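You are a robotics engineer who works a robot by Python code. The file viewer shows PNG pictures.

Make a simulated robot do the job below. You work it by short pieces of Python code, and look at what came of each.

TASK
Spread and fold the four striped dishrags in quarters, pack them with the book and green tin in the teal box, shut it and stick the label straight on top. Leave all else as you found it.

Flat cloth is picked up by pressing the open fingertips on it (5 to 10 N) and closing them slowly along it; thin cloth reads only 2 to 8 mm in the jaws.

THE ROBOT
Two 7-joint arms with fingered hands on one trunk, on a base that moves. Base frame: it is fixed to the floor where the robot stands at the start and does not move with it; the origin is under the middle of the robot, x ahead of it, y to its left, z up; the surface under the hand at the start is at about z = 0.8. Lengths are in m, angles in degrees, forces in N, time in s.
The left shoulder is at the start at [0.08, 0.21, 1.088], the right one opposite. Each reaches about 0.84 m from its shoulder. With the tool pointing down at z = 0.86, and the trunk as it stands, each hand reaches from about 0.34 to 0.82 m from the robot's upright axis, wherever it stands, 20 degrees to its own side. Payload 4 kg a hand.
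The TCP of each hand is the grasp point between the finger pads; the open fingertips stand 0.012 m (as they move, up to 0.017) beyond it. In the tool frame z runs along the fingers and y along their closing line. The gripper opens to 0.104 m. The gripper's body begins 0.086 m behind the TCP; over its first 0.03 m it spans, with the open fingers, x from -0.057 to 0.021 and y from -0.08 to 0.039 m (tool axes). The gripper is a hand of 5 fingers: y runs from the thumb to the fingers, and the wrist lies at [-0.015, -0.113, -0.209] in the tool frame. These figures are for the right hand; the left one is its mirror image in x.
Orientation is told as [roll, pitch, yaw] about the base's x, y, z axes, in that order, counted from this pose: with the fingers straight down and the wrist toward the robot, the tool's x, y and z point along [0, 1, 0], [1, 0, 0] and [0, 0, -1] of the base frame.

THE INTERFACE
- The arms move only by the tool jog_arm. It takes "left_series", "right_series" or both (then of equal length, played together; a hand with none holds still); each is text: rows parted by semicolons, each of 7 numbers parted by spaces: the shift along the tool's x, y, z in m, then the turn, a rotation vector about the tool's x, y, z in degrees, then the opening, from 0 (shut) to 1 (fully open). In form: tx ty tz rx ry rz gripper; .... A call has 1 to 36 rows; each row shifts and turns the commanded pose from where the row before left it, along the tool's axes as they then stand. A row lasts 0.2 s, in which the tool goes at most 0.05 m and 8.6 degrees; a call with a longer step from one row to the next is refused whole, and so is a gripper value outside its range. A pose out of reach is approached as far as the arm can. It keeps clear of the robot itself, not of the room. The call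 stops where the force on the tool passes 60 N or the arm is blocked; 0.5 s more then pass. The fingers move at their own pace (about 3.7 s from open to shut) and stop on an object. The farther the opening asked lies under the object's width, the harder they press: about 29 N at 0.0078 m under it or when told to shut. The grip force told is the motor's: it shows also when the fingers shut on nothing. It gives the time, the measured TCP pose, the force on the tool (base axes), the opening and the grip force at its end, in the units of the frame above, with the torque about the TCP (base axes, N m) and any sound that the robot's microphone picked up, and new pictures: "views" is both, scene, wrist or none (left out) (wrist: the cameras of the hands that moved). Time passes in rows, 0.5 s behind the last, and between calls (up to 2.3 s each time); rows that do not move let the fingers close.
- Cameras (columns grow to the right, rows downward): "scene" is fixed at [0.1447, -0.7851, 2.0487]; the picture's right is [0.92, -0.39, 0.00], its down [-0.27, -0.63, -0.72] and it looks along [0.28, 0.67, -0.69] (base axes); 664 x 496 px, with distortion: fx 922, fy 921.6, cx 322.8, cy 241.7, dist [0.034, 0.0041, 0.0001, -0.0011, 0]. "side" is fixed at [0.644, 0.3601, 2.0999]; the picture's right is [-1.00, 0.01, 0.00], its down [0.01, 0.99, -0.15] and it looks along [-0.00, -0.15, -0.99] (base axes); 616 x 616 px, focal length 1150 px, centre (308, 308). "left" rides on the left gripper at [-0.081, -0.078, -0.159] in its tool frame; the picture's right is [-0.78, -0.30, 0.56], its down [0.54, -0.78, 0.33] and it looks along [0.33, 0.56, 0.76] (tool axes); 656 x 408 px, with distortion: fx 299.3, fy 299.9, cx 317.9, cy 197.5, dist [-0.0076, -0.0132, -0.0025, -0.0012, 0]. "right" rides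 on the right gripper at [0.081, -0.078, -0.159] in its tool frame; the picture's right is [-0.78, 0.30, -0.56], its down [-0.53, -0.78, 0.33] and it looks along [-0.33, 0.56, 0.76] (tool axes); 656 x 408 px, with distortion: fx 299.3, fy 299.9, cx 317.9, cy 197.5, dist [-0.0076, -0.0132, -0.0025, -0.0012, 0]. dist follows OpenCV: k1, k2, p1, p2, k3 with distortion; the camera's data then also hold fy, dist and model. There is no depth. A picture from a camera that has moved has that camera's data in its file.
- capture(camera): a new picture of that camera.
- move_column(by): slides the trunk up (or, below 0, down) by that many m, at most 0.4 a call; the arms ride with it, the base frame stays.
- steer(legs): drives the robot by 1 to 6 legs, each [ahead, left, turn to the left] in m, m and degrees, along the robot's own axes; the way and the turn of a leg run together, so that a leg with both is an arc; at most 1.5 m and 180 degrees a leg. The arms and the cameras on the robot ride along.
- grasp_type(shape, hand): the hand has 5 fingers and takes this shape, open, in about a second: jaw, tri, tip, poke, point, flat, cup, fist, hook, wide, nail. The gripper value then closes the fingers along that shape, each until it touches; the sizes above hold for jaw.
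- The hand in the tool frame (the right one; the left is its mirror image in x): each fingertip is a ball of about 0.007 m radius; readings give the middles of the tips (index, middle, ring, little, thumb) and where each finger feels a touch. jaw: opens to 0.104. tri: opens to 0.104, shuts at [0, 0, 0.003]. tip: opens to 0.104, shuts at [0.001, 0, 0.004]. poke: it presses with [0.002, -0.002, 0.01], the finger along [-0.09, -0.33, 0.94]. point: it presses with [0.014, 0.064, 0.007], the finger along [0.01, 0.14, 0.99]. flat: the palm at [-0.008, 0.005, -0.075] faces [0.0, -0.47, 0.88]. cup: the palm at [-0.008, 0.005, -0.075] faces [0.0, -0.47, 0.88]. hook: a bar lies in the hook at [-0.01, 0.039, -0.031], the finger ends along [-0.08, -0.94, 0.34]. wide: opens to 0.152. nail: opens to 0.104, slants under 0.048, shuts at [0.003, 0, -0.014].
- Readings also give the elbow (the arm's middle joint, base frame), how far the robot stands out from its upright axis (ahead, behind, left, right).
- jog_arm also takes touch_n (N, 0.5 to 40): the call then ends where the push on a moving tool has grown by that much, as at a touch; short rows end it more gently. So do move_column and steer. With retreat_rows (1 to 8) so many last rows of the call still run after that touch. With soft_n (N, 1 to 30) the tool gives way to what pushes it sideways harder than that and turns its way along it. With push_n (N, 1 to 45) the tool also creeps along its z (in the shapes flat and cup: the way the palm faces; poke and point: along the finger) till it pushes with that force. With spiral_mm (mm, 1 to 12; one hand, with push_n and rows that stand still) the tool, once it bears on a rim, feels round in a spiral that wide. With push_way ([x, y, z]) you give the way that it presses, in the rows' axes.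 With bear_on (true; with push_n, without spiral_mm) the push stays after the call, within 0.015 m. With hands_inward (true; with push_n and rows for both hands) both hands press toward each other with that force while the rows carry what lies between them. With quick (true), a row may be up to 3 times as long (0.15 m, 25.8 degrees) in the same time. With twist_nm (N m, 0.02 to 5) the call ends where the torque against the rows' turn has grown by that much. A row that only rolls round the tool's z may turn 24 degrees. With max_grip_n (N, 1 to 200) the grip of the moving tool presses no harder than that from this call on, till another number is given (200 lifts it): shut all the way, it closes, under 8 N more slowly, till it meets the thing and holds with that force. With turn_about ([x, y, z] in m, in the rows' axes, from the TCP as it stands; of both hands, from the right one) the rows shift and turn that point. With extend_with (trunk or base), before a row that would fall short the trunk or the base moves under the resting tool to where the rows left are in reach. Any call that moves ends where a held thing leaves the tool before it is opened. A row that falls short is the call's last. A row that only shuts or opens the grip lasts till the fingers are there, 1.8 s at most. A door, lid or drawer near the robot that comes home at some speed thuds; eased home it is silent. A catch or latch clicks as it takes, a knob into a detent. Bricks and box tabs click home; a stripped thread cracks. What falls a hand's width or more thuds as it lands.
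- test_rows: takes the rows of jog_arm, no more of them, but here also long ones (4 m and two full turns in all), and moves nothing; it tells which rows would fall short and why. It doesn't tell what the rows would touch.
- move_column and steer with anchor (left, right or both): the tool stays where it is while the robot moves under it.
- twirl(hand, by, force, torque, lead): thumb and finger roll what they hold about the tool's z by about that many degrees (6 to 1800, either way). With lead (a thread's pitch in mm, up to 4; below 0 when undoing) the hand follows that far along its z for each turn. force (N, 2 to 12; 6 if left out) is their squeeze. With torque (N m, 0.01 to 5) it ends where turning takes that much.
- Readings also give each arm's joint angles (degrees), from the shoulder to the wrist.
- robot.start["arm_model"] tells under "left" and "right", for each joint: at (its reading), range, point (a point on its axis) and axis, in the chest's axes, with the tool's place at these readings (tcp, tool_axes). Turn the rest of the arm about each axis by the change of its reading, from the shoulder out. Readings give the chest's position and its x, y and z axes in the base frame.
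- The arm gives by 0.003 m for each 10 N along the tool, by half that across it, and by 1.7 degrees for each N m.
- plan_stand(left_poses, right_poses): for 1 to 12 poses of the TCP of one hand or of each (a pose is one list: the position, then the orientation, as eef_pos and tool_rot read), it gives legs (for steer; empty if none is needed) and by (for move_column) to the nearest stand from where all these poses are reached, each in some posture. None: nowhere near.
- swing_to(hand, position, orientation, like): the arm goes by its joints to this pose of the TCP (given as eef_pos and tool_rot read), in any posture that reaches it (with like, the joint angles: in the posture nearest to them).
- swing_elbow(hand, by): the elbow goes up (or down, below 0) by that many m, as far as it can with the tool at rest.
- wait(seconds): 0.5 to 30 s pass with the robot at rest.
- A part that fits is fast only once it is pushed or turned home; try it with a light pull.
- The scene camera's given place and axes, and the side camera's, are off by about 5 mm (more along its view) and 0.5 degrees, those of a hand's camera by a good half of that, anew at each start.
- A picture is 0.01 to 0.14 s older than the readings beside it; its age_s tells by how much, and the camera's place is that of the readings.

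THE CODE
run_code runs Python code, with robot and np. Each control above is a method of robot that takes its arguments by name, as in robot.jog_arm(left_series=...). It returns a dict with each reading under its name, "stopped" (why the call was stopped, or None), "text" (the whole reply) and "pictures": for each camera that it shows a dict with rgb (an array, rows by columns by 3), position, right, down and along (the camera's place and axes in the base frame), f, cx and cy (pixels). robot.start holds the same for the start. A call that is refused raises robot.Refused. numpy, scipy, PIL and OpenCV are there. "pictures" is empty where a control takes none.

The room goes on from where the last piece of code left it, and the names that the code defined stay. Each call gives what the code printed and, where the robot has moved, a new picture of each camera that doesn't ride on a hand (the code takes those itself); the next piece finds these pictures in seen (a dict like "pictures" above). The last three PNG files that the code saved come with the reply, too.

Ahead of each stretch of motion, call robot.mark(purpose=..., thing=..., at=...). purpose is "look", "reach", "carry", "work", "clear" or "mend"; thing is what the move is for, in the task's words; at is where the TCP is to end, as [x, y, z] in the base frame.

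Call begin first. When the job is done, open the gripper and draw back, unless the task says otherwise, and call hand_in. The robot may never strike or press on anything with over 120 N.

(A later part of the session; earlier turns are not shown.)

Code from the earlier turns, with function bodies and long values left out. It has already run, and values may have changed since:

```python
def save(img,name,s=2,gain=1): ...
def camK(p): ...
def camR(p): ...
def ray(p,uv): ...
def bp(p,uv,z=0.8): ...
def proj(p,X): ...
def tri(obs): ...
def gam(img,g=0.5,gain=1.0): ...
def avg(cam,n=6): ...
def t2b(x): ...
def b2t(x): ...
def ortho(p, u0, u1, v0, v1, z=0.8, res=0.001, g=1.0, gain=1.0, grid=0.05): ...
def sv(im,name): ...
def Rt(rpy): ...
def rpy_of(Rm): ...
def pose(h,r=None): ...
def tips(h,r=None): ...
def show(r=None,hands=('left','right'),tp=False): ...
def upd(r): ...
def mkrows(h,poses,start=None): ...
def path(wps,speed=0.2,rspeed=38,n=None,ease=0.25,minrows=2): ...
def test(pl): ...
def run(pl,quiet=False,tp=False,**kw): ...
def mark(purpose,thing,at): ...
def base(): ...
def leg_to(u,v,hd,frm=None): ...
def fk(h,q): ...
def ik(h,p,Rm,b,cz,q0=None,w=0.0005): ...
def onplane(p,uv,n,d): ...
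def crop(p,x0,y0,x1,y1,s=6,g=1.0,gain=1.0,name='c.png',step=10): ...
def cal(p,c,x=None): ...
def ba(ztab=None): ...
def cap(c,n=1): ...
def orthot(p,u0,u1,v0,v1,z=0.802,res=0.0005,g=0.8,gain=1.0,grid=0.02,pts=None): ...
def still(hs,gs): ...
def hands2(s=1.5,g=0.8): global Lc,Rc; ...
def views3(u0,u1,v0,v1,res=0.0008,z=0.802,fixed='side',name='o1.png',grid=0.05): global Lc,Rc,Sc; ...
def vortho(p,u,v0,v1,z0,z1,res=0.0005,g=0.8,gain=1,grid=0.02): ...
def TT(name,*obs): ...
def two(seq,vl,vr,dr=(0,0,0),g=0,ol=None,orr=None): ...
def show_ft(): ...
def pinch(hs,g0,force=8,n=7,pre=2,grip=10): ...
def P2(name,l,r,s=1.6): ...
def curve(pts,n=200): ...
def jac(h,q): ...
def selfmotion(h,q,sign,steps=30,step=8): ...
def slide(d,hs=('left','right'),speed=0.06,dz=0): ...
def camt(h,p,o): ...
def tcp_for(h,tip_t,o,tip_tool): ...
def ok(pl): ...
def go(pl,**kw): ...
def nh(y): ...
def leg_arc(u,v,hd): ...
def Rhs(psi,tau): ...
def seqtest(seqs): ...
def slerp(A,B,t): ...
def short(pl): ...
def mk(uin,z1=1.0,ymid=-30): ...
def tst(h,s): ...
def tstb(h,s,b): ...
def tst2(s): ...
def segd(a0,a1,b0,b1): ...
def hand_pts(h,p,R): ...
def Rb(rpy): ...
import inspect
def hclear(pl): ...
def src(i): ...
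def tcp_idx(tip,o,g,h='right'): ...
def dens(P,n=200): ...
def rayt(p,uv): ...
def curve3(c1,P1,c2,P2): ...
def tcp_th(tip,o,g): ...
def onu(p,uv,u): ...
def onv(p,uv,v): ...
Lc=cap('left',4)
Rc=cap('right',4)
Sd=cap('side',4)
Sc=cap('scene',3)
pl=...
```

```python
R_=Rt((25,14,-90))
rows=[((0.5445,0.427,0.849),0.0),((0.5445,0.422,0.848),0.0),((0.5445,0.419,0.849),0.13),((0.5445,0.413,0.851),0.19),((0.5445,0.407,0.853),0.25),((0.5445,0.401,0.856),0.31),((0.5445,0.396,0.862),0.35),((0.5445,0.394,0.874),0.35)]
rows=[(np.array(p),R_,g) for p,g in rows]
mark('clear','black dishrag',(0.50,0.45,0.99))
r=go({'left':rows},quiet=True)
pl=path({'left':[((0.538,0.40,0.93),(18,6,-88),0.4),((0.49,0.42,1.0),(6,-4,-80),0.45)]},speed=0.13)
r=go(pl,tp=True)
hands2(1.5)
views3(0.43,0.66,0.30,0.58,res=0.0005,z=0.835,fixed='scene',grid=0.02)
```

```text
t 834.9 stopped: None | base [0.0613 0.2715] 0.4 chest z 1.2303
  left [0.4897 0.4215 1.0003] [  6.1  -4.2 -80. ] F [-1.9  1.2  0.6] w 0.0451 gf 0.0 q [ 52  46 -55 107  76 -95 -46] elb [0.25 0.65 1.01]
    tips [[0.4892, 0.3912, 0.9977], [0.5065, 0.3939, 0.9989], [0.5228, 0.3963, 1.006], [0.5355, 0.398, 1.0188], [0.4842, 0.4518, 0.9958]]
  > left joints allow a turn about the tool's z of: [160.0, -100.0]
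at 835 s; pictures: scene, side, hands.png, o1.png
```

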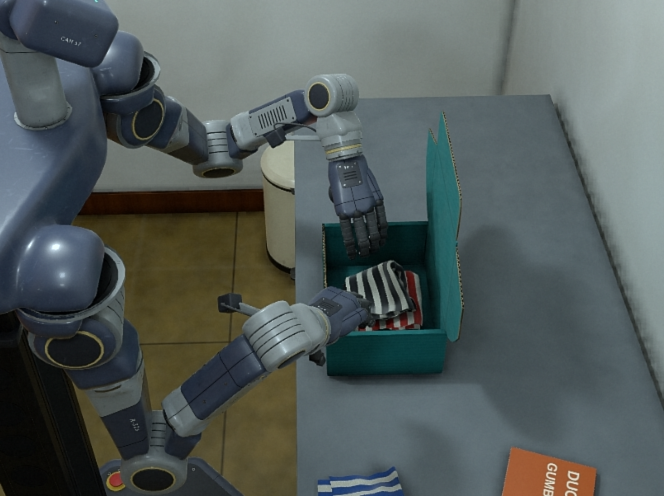

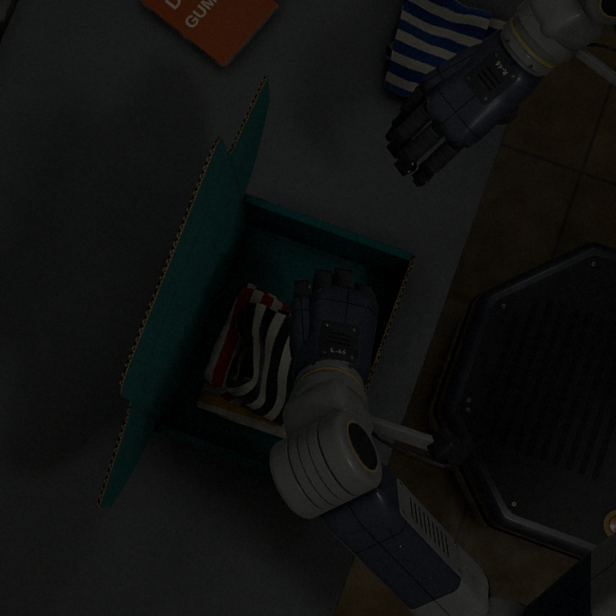

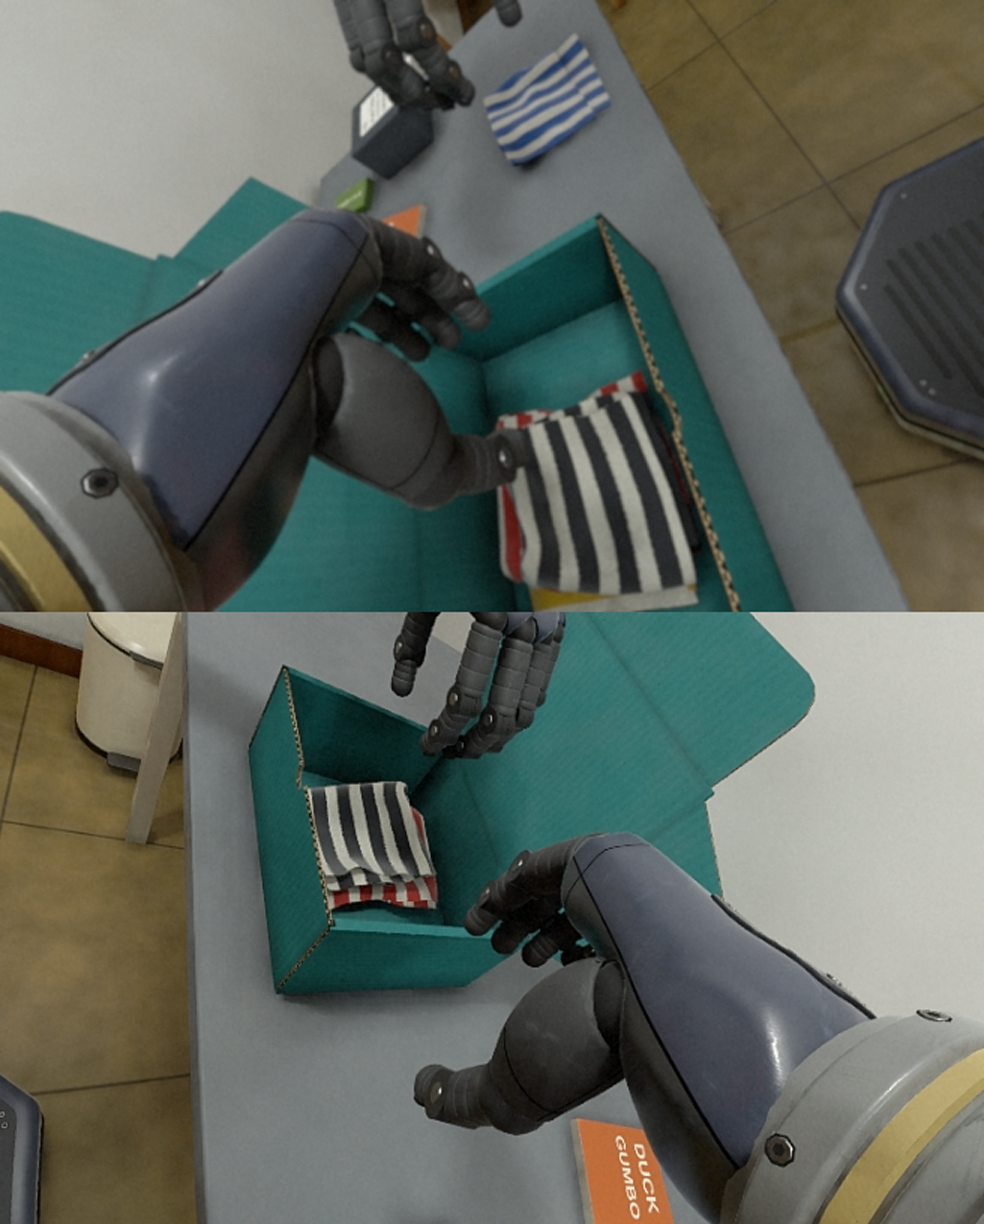

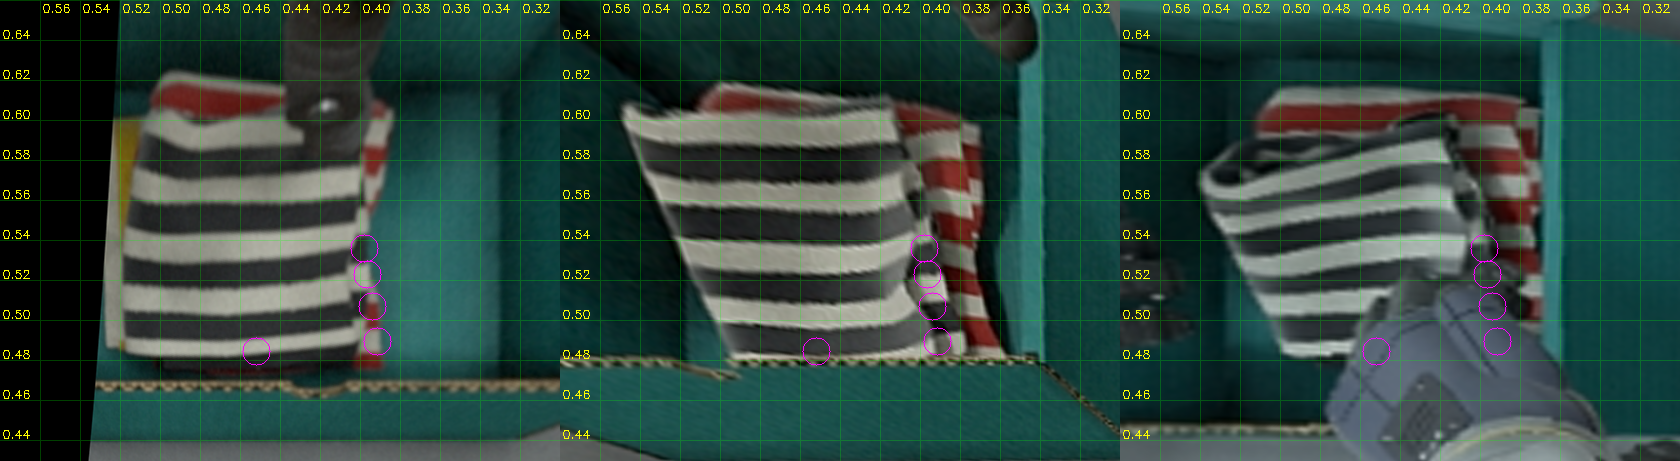

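```python
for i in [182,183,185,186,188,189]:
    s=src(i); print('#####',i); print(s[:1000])
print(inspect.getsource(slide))
Sd=cap('side',5); crop(Sd,370,0,530,130,s=7,g=0.55,gain=2.5,name='c1.png')
crop(Lc,310,10,420,120,s=9,g=0.8,name='c2.png')
views3(0.38,0.62,-0.06,0.16,res=0.0005,z=0.808,fixed='side',grid=0.02)
```

```text
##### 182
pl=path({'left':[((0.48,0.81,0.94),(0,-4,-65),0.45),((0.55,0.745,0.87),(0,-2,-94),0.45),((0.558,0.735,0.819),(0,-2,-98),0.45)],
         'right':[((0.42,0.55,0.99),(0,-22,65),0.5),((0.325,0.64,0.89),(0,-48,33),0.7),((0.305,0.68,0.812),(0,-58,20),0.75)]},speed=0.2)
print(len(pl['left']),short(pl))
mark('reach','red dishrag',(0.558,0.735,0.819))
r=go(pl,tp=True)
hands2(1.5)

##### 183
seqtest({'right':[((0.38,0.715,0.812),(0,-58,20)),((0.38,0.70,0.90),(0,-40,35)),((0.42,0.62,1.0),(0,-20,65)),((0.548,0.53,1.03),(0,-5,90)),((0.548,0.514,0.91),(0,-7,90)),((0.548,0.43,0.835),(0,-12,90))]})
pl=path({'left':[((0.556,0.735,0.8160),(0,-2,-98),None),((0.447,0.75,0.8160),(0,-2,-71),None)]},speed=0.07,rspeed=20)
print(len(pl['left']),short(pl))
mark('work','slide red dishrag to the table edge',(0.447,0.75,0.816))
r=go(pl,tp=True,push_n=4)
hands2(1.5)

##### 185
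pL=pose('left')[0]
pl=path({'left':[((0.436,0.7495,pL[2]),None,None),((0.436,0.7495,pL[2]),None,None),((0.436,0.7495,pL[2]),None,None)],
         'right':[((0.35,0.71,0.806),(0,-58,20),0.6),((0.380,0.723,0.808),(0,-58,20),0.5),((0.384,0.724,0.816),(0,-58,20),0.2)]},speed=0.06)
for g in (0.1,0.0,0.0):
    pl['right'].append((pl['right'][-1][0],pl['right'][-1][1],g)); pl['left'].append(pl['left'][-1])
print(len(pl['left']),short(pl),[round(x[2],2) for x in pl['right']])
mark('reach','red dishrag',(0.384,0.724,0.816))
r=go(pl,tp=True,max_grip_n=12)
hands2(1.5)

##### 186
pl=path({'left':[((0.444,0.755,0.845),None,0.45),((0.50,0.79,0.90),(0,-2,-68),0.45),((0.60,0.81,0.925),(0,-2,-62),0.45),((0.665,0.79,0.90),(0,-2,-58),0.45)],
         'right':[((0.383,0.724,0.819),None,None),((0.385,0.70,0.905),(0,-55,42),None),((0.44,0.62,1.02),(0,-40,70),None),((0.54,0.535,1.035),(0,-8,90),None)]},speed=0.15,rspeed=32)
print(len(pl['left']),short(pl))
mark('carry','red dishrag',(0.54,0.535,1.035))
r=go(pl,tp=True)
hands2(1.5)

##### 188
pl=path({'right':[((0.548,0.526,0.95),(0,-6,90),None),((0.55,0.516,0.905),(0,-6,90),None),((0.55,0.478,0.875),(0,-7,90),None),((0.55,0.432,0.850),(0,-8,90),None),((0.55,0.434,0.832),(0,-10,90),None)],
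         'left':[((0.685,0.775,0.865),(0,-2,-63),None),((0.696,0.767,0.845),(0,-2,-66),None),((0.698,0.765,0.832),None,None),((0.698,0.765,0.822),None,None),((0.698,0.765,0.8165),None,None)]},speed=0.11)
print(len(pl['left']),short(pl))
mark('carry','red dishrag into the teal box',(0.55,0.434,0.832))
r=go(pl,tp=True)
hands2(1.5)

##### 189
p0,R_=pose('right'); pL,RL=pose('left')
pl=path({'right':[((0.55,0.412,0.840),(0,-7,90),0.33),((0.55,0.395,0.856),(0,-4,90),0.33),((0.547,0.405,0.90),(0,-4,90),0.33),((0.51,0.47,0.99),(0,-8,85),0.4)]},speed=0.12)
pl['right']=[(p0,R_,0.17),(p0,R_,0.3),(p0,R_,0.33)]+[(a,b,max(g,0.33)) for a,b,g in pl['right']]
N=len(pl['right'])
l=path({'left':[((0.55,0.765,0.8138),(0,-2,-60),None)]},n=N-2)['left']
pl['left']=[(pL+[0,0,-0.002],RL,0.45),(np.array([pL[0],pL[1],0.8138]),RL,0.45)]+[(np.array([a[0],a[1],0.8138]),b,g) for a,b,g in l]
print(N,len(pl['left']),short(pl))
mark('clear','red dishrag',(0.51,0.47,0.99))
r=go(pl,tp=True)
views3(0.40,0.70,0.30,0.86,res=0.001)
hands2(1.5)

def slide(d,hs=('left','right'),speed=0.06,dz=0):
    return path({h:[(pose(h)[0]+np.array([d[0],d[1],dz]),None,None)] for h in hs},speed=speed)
at 835 s; pictures: c1.png, c2.png, o1.png
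```

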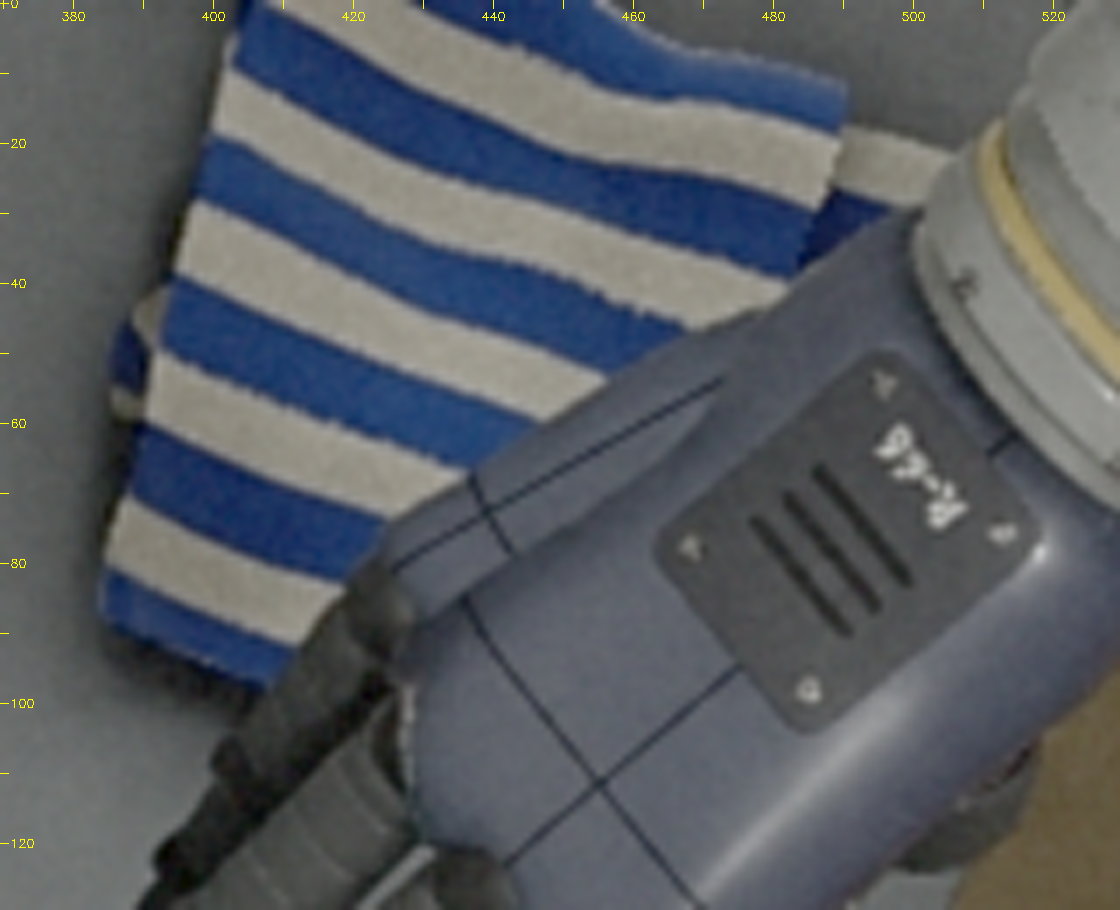

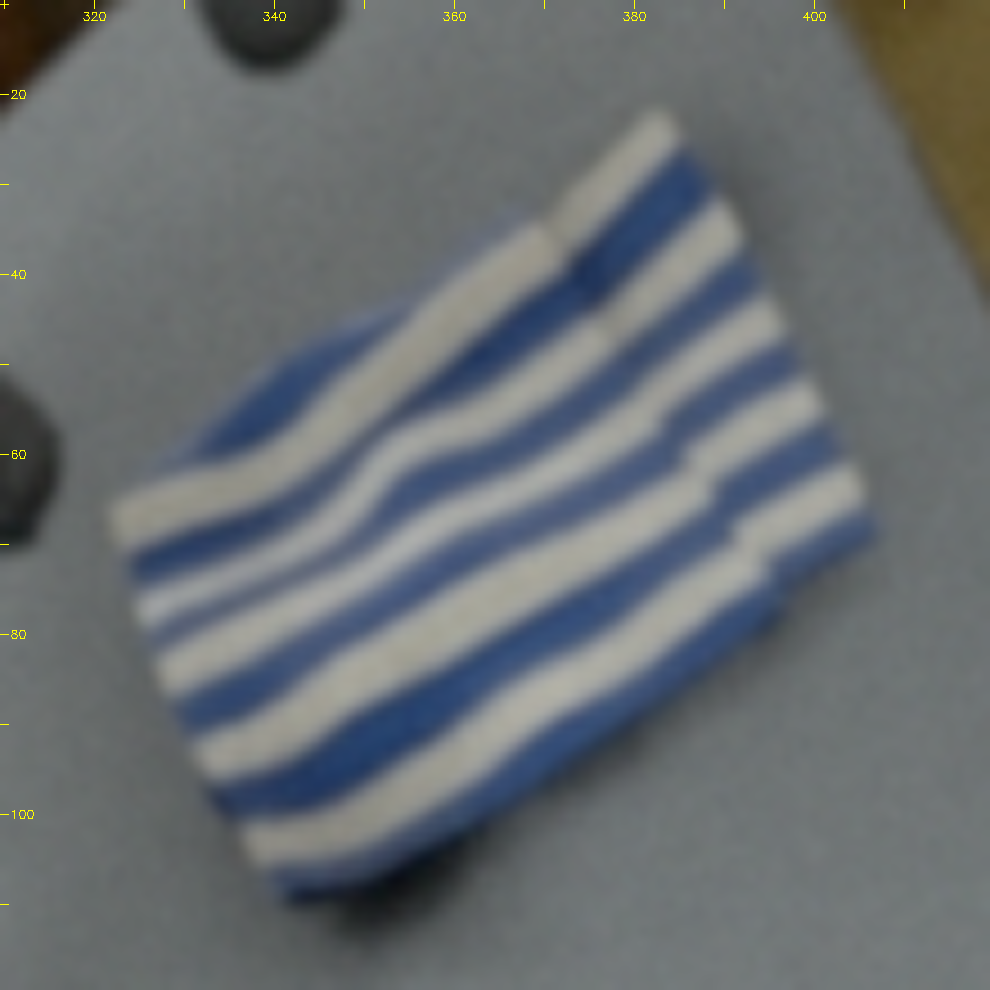

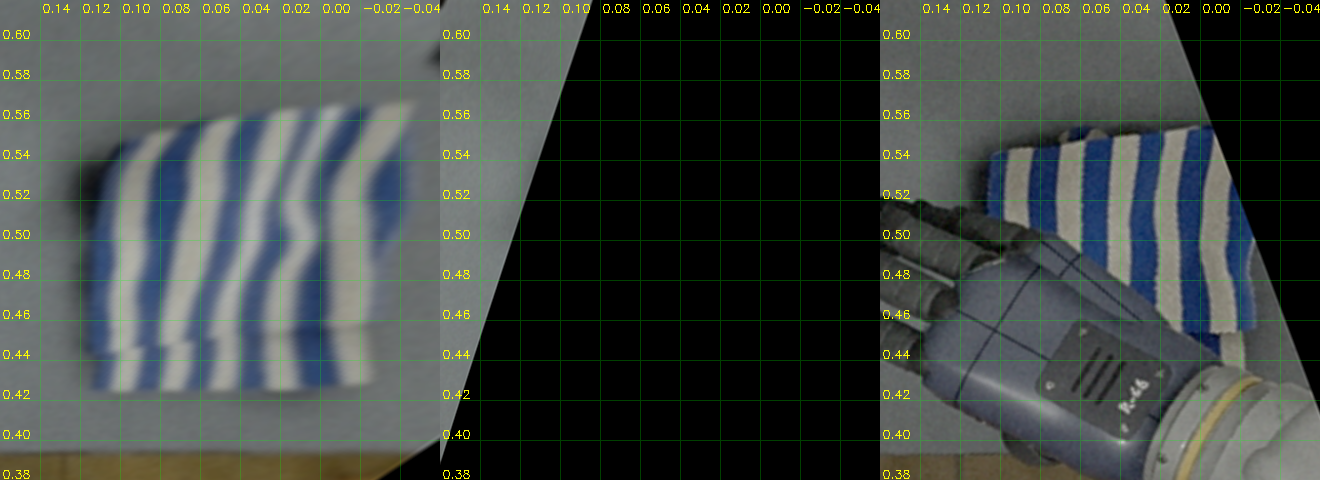

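```python
WL=[((0.47,0.27,0.99),(0,-4,-55),0.45),((0.49,0.11,0.91),(0,-2,-22),0.45),((0.497,0.056,0.85),(0,-2,-12),0.45),((0.497,0.056,0.8195),(0,-2,-12),0.45)]
WR=[((0.39,0.08,0.96),(0,-30,42),0.7),((0.33,0.03,0.87),(0,-50,25),0.75),((0.305,0.04,0.825),(0,-58,16),0.75),((0.305,0.05,0.812),(0,-58,15),0.75)]
pl=path({'left':WL,'right':WR},speed=0.2)
print(len(pl['left']),short(pl),hclear(pl))
print(tst('left',[(a,b) for a,b,c in WL]+[((0.47,0.08,0.816),(0,-2,-56)),((0.44,0.10,0.816),(0,-2,-100)),((0.45,0.14,0.90),(0,-2,-90))])[:250])
print(tst('right',[(a,b) for a,b,c in WR]+[((0.383,0.095,0.808),(0,-58,15)),((0.385,0.095,0.91),(0,-55,40)),((0.44,0.2,1.02),(0,-40,70)),((0.54,0.40,1.06),(0,-12,90)),((0.548,0.526,1.0),(0,-6,90)),((0.55,0.516,0.925),(0,-6,90)),((0.55,0.434,0.86),(0,-10,90))])[:250])
```

```text
15 every row is in reach [0.21, 0.22, 0.22, 0.22, 0.21, 0.2, 0.2, 0.19, 0.18, 0.18, 0.17, 0.18, 0.18, 0.17, 0.17]
left hand would fall short: row 2, 3, 4, 5, 6, 7 (row 2: the arm would meet the other arm; short by 0.079 m and 14.0 degrees; the last pose is in reach with the trunk moved by -0.1 m; with extend_with the robot looks for a place from which the rows a
right hand would fall short: row 10, 11 (row 10: the arm would meet the other arm; short by 0.037 m and 0.0 degrees; another posture of the arm reaches the last pose; with extend_with the robot looks for a place from which the rows are in reach)
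at 835 s; pictures: scene, side
```

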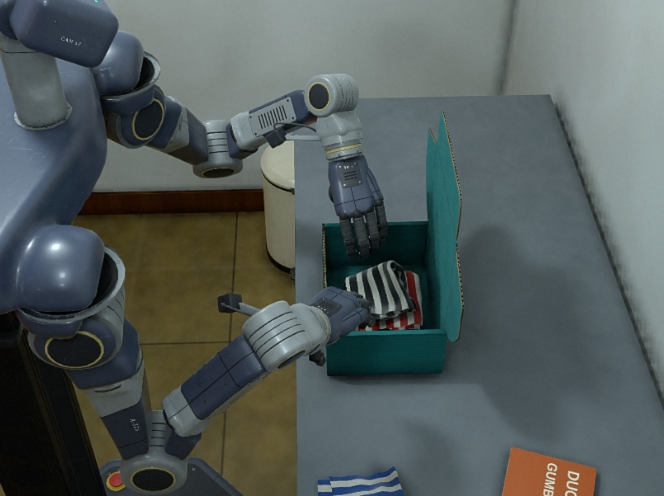

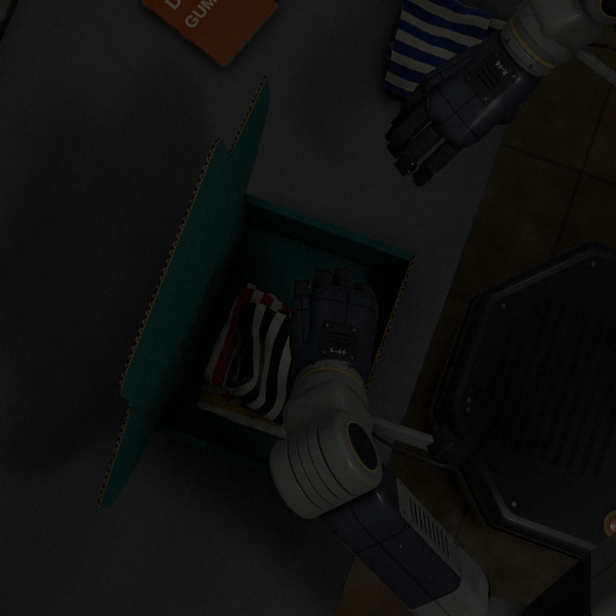

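```python
SL=[(a,b) for a,b,c in WL]+[((0.47,0.08,0.816),(0,-2,-56)),((0.44,0.10,0.816),(0,-2,-100)),((0.44,0.10,0.816),(0,-2,-100)),((0.46,0.20,0.97),(0,-6,-85)),((0.40,0.50,1.02),(0,-10,-60)),((0.42,0.74,1.02),(0,-10,-65)),((0.42,0.78,1.0),(0,-10,-65)),((0.42,0.78,1.0),(0,-10,-65)),((0.42,0.78,1.0),(0,-10,-65))]
SR=[(a,b) for a,b,c in WR]+[(WR[-1][0],WR[-1][1]),((0.305,0.08,0.81),(0,-58,15)),((0.383,0.095,0.808),(0,-58,15)),((0.385,0.095,0.85),(0,-57,25)),((0.42,0.15,1.0),(0,-42,65)),((0.54,0.40,1.06),(0,-12,90)),((0.548,0.526,1.0),(0,-6,90)),((0.55,0.516,0.925),(0,-6,90)),((0.55,0.434,0.86),(0,-10,90))]
seqtest({'left':SL,'right':SR})
```

```text
every row is in reach
left fingertips at the last pose, as now bent (base frame): [[0.671, 0.543, 1.002], [0.688, 0.544, 1.002], [0.705, 0.545, 1.006], [0.72, 0.546, 1.018], [0.674, 0.604, 0.992]]
right fingertips at the last pose, as now bent (base frame): [[0.679, 0.243, 0.863], [0.695, 0.237, 0.863], [0.711, 0.231, 0.867], [0.724, 0.225, 0.879], [0.657, 0.17, 0.85]]
at 835 s; pictures: scene, side
```

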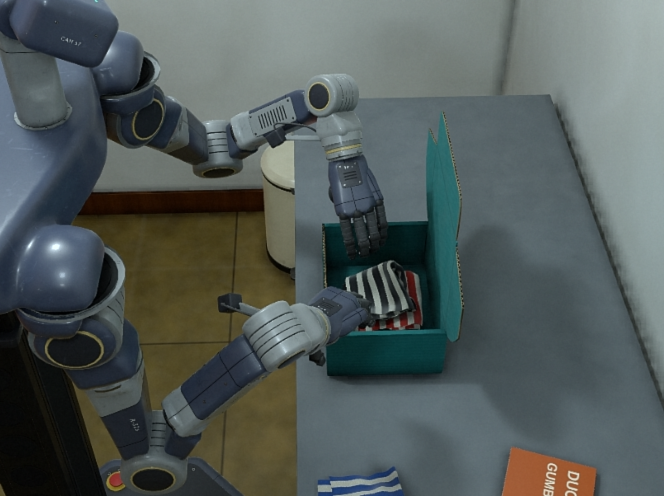

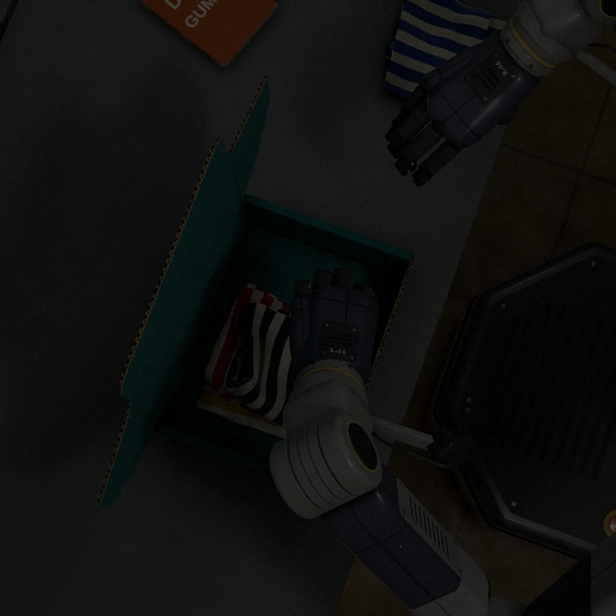

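```python
mark('reach','blue dishrag',(0.497,0.056,0.8195))
r=go(pl,tp=True)
hands2(1.5)
views3(0.38,0.62,-0.06,0.16,res=0.0005,z=0.808,fixed='side',grid=0.02)
```

```text
t 840.2 stopped: None | base [0.0613 0.2715] 0.4 chest z 1.23
  left [0.496  0.0564 0.8176] [  0.2  -1.9 -12. ] F [-0.5  1.3  1.6] w 0.0473 gf 0.0 q [-29  47 -62  61   3 -74  73] elb [0.34 0.39 1.02]
    tips [[0.5252, 0.0438, 0.8154], [0.5279, 0.0597, 0.8162], [0.5321, 0.0778, 0.8191], [0.5361, 0.0913, 0.8305], [0.4656, 0.0625, 0.8144]]
  right [0.3057 0.0506 0.8115] [  0.3 -58.1  14.9] F [-0.7 -1.2 -2.2] w 0.0776 gf 0.0 q [  15  -46   21   84  138  -75 -143] elb [-0.08  0.12  1.04]
    tips [[0.3304, 0.0633, 0.8472], [0.3358, 0.0469, 0.8481], [0.3367, 0.0301, 0.851], [0.3291, 0.0135, 0.8564], [0.2848, 0.0435, 0.7703]]
  > left joints allow a turn about the tool's z of: [120.0, -60.0]
  > right joints allow a turn about the tool's z of: [0.0, -70.0]
  off goal left [-0.001   0.0004 -0.0019]
at 840 s; pictures: scene, side, hands.png, o1.png
```

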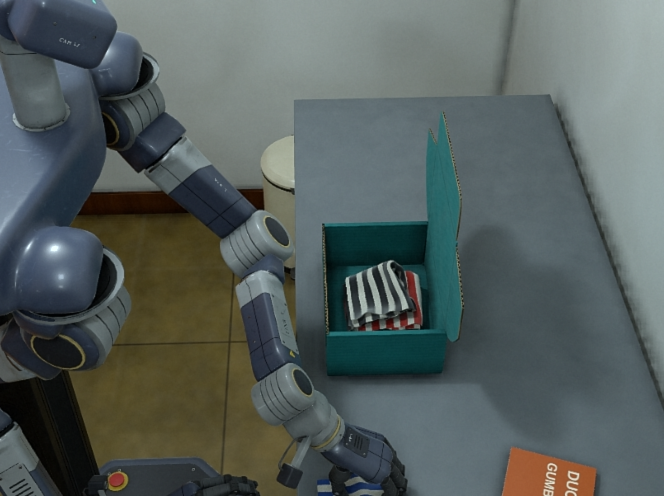

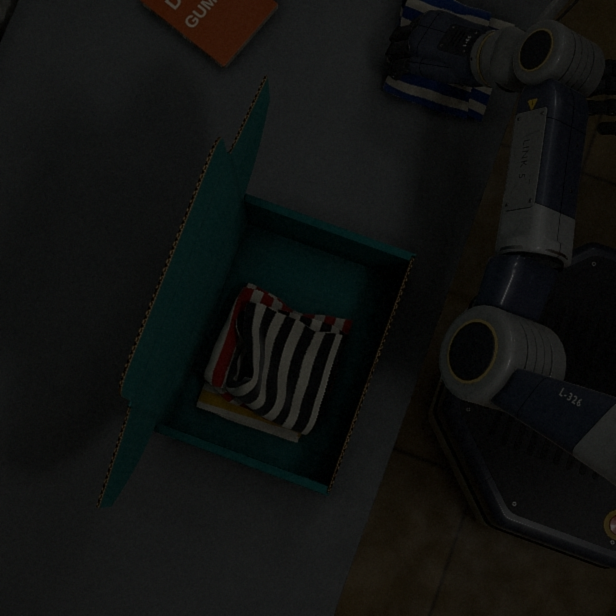

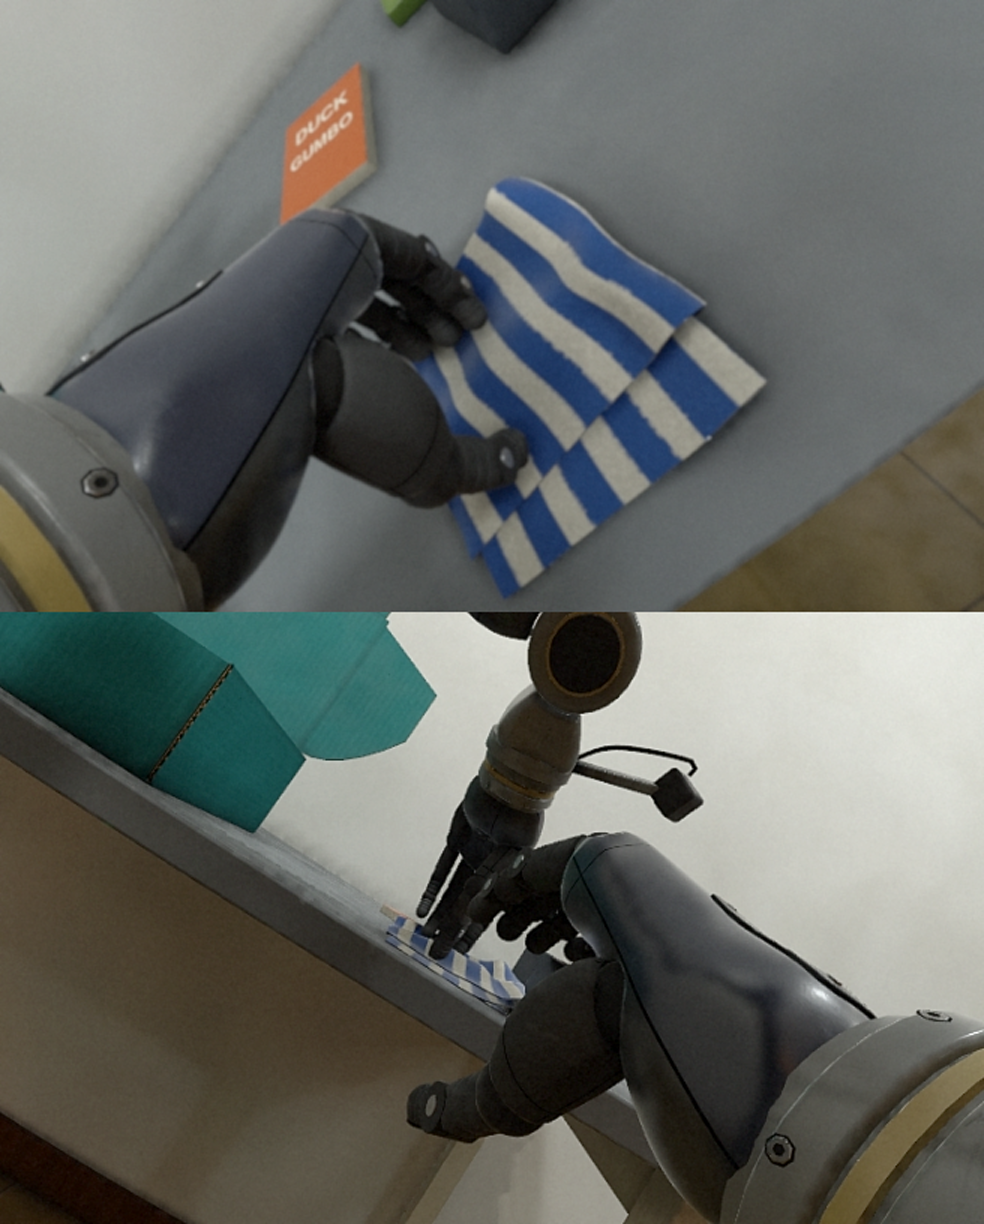

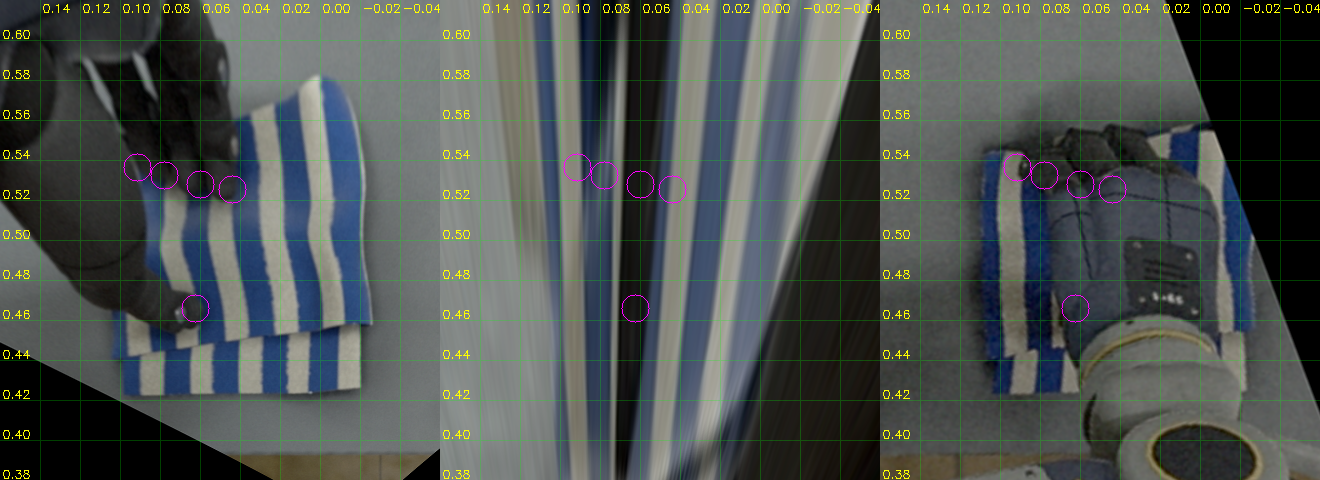

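```python
pl=path({'left':[((0.496,0.058,0.816),(0,-2,-14),None),((0.492,0.085,0.816),(0,-2,-66),None),((0.468,0.098,0.816),(0,-2,-96),None),((0.438,0.10,0.816),(0,-2,-101),None)]},speed=0.06,rspeed=26)
print(len(pl['left']),short(pl),hclear(pl))
if ok(pl):
    mark('work','slide blue dishrag to the table edge',(0.438,0.10,0.816))
    r=go(pl,tp=True,push_n=4)
    hands2(1.5)
    views3(0.33,0.55,0.0,0.22,res=0.0005,z=0.808,fixed='side',grid=0.02)
```

```text
25 every row is in reach [0.17, 0.16, 0.16, 0.16, 0.16, 0.16, 0.16, 0.16, 0.17, 0.17, 0.18, 0.18, 0.19, 0.19, 0.19, 0.19, 0.18, 0.18, 0.17, 0.17, 0.16, 0.16, 0.15, 0.14, 0.14]
t 845.7 stopped: None | base [0.0613 0.2715] 0.4 chest z 1.23
  left [0.439  0.1002 0.8154] [   0.3   -2.  -101. ] F [0.7 2.2 3.8] w 0.0473 gf 0.1 q [ -2  47 -73  68  71 -57 -45] elb [0.36 0.49 1.02]
    tips [[0.4274, 0.0706, 0.8127], [0.4449, 0.069, 0.8121], [0.461, 0.0645, 0.817], [0.4745, 0.0607, 0.8284], [0.4451, 0.1318, 0.8118]]
  > left joints allow a turn about the tool's z of: [70.0, -190.0]
at 846 s; pictures: scene, side, hands.png, o1.png
```

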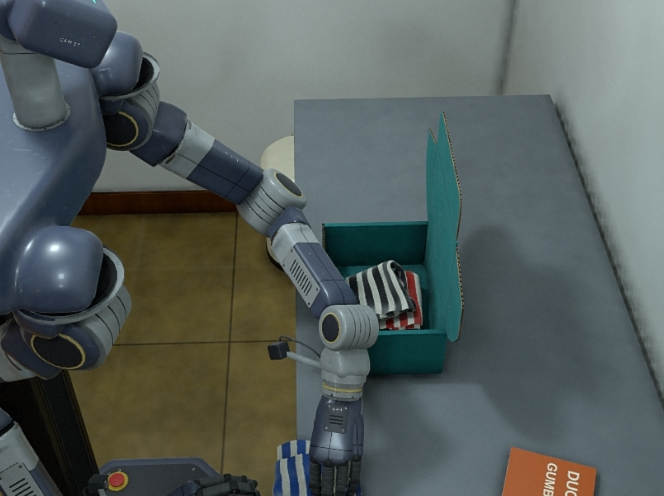

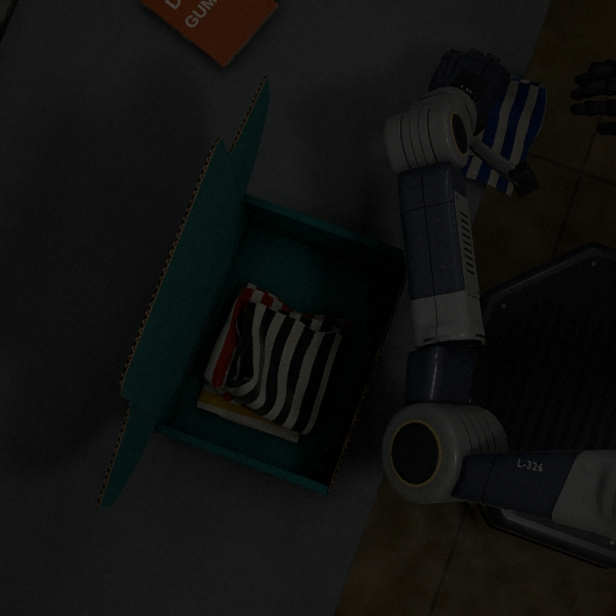

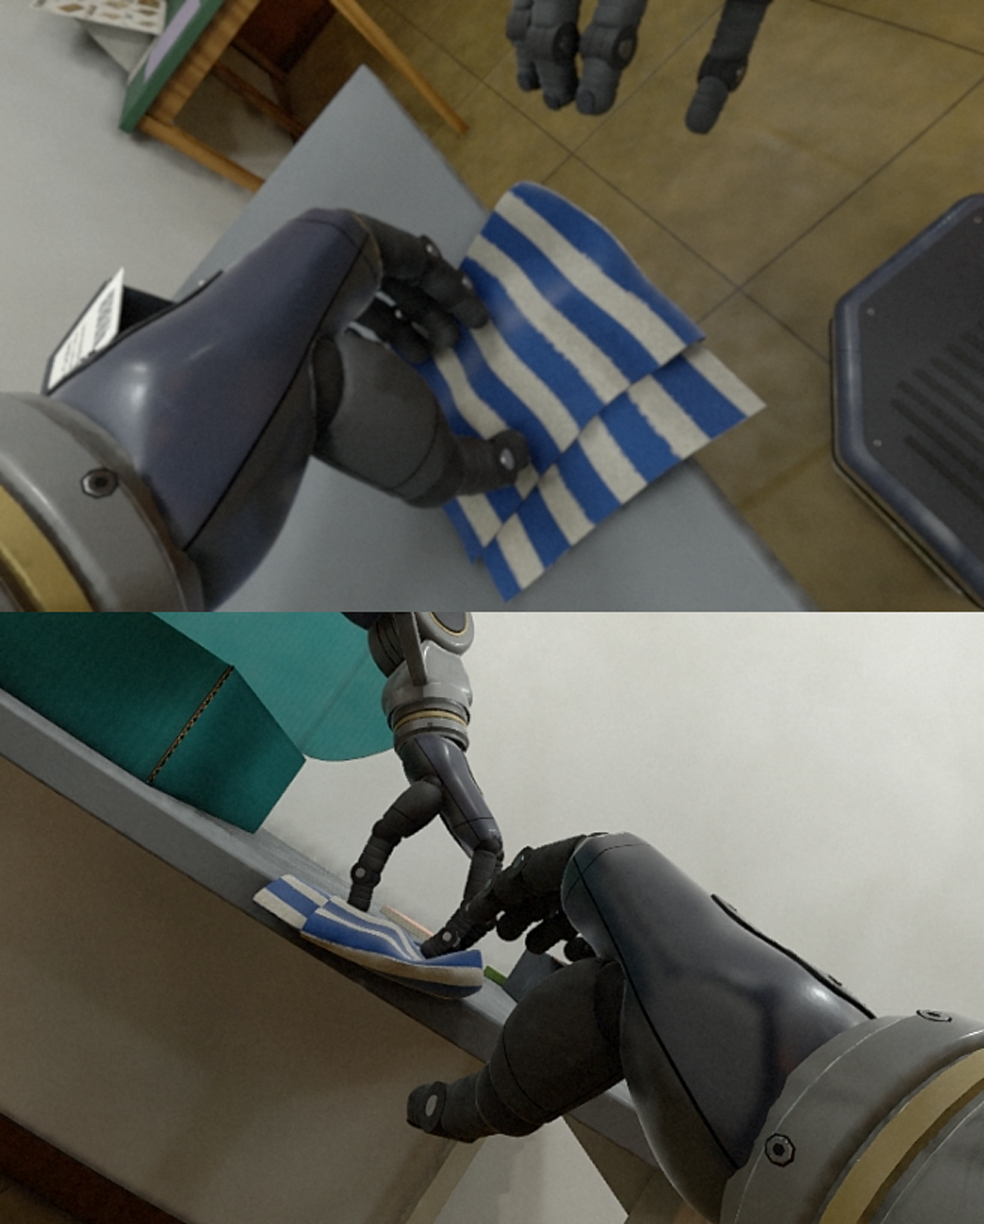

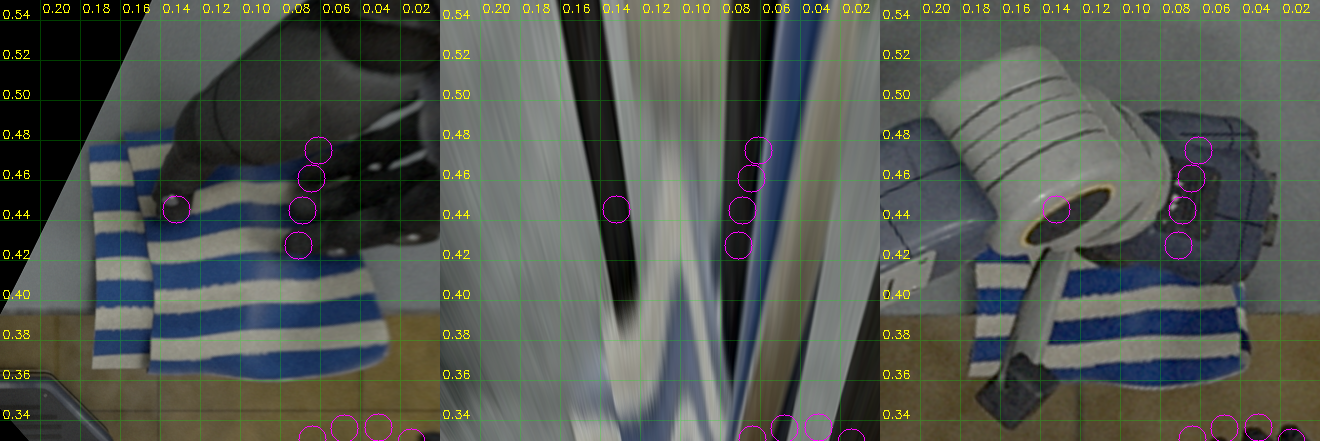

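```python
o=(0,-58,12)
pl=path({'right':[((0.345,0.092,0.803),o,0.62),((0.376,0.104,0.804),o,0.55),((0.381,0.105,0.814),o,0.24)]},speed=0.055)
for g in (0.16,0.08,0.0,0.0): pl['right'].append((pl['right'][-1][0]+[0,0,0.0005],pl['right'][-1][1],g))
print(len(pl['right']),short(pl),[round(x[2],2) for x in pl['right']],hclear(pl)[-6:])
if ok(pl):
    mark('reach','blue dishrag',(0.381,0.105,0.815))
    r=go(pl,tp=True,max_grip_n=12)
    hands2(1.5)
```

```text
17 every row is in reach [0.74, 0.73, 0.71, 0.69, 0.67, 0.65, 0.62, 0.6, 0.58, 0.56, 0.48, 0.32, 0.24, 0.16, 0.08, 0.0, 0.0] [0.06, 0.06, 0.06, 0.06, 0.06, 0.06]
t 850.9 stopped: None | base [0.0614 0.2715] 0.4 chest z 1.2297
  right [0.3805 0.105  0.8158] [ -0.2 -57.7  12.4] F [ 0.2 -0.3 -2.9] w 0.0064 gf 11.4 q [  17  -43    4   89  143  -57 -152] elb [-0.07  0.12  1.02]
    tips [[0.3868, 0.1129, 0.8204], [0.39, 0.0951, 0.8216], [0.3893, 0.0781, 0.8184], [0.3817, 0.0615, 0.8268], [0.378, 0.1044, 0.8072]]
  > right joints allow a turn about the tool's z of: [0.0, -270.0]
at 851 s; pictures: scene, side, hands.png
```

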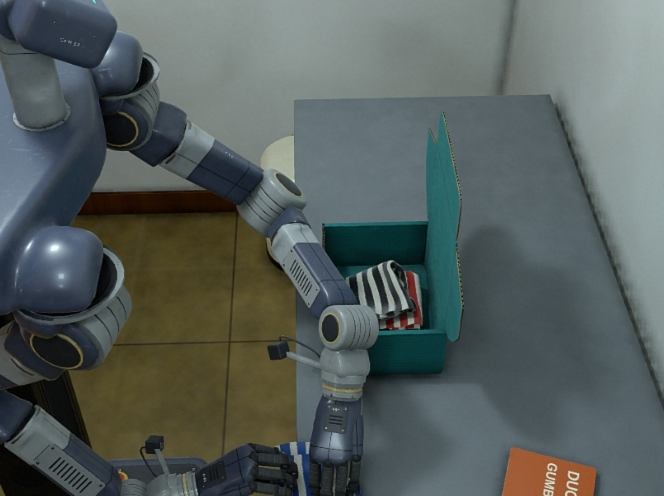

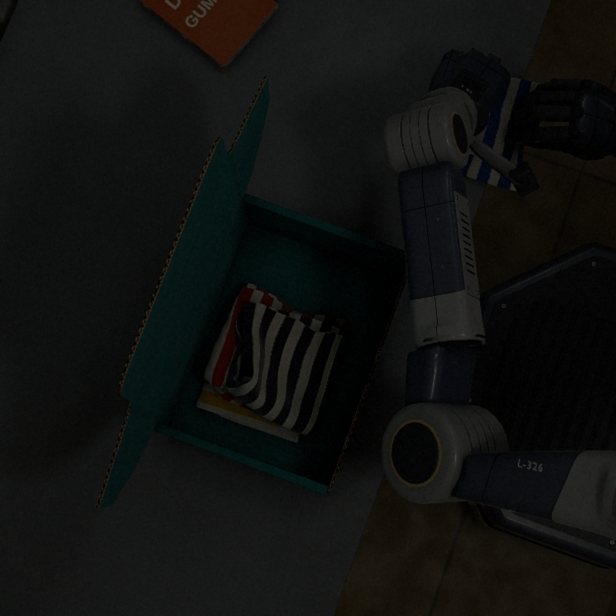

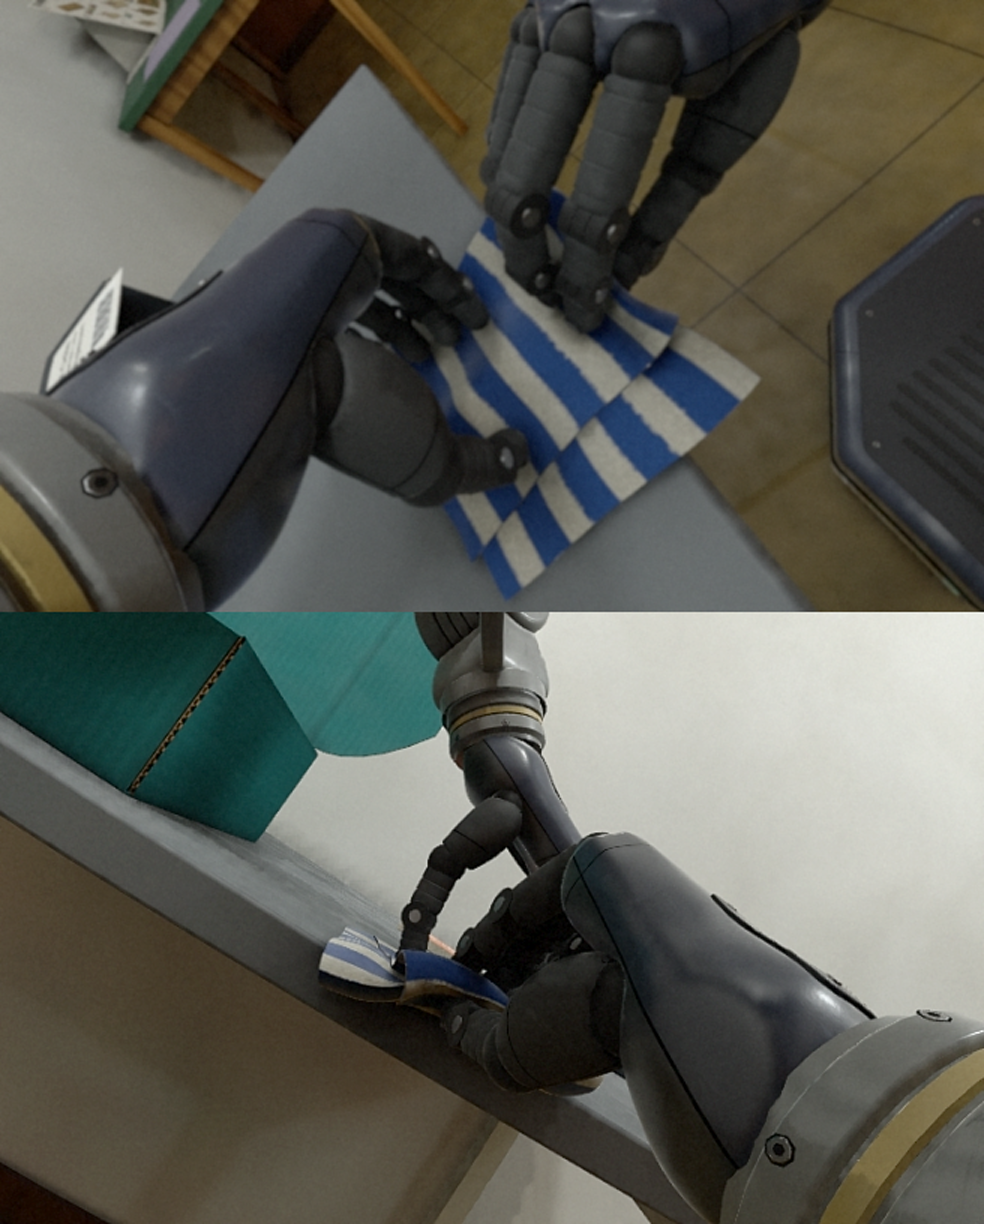

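```python
WL=[((0.445,0.112,0.865),None,0.45),((0.45,0.25,0.985),(0,-6,-88),0.45),((0.42,0.50,1.01),(0,-10,-70),0.45),((0.42,0.68,1.01),(0,-12,-65),0.45),((0.43,0.74,1.0),(0,-12,-65),0.45)]
WR=[((0.380,0.105,0.819),None,None),((0.382,0.105,0.89),(0,-56,32),None),((0.42,0.15,1.01),(0,-42,65),None),((0.51,0.36,1.055),(0,-16,88),None),((0.543,0.505,1.02),(0,-8,94),None)]
pl=path({'left':WL,'right':WR},speed=0.2,rspeed=34)
print(len(pl['left']),short(pl),hclear(pl))
if ok(pl):
    mark('carry','blue dishrag into the teal box',(0.543,0.505,1.02))
    r=go(pl,tp=True)
    hands2(1.5)
    Sc=cap('scene',3); crop(Sc,300,160,480,380,s=4,name='c2.png')
```

```text
30 right hand would fall short: row 20, 21, 22, 23, 24, 25, 26, 27, 28, 29, 30 (row 20: joint 1 at its end (1 is at the shoulder); short by 0.038 m and 6.0 degrees; another  [0.06, 0.06, 0.07, 0.08, 0.1, 0.12, 0.14, 0.16, 0.18, 0.2, 0.22, 0.24, 0.27, 0.29, 0.32, 0.34, 0.36, 0.37, 0.37, 0.37, 0.36, 0.35, 0.33, 0.32, 0.3, 0.29, 0.28, 0.27, 0.26, 0.25]
right hand would fall short: row 20, 21, 22, 23, 24, 25, 26, 27, 28, 29, 30 (row 20: joint 1 at its end (1 is at the shoulder); short by 0.038 m and 6.0 degrees; another posture of the arm reaches the last pose; with extend_with the robot looks for a place from which the rows are in reach)
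left fingertips at the last pose, as now bent (base frame): [[0.668, 0.502, 1.001], [0.684, 0.502, 1.002], [0.702, 0.504, 1.005], [0.717, 0.505, 1.017], [0.67, 0.562, 0.989]]
right fingertips at the last pose, as now bent (base frame): [[0.687, 0.28, 1.018], [0.704, 0.276, 1.019], [0.718, 0.266, 1.021], [0.732, 0.261, 1.034], [0.688, 0.262, 1.018]]
at 851 s; pictures: scene, side
```

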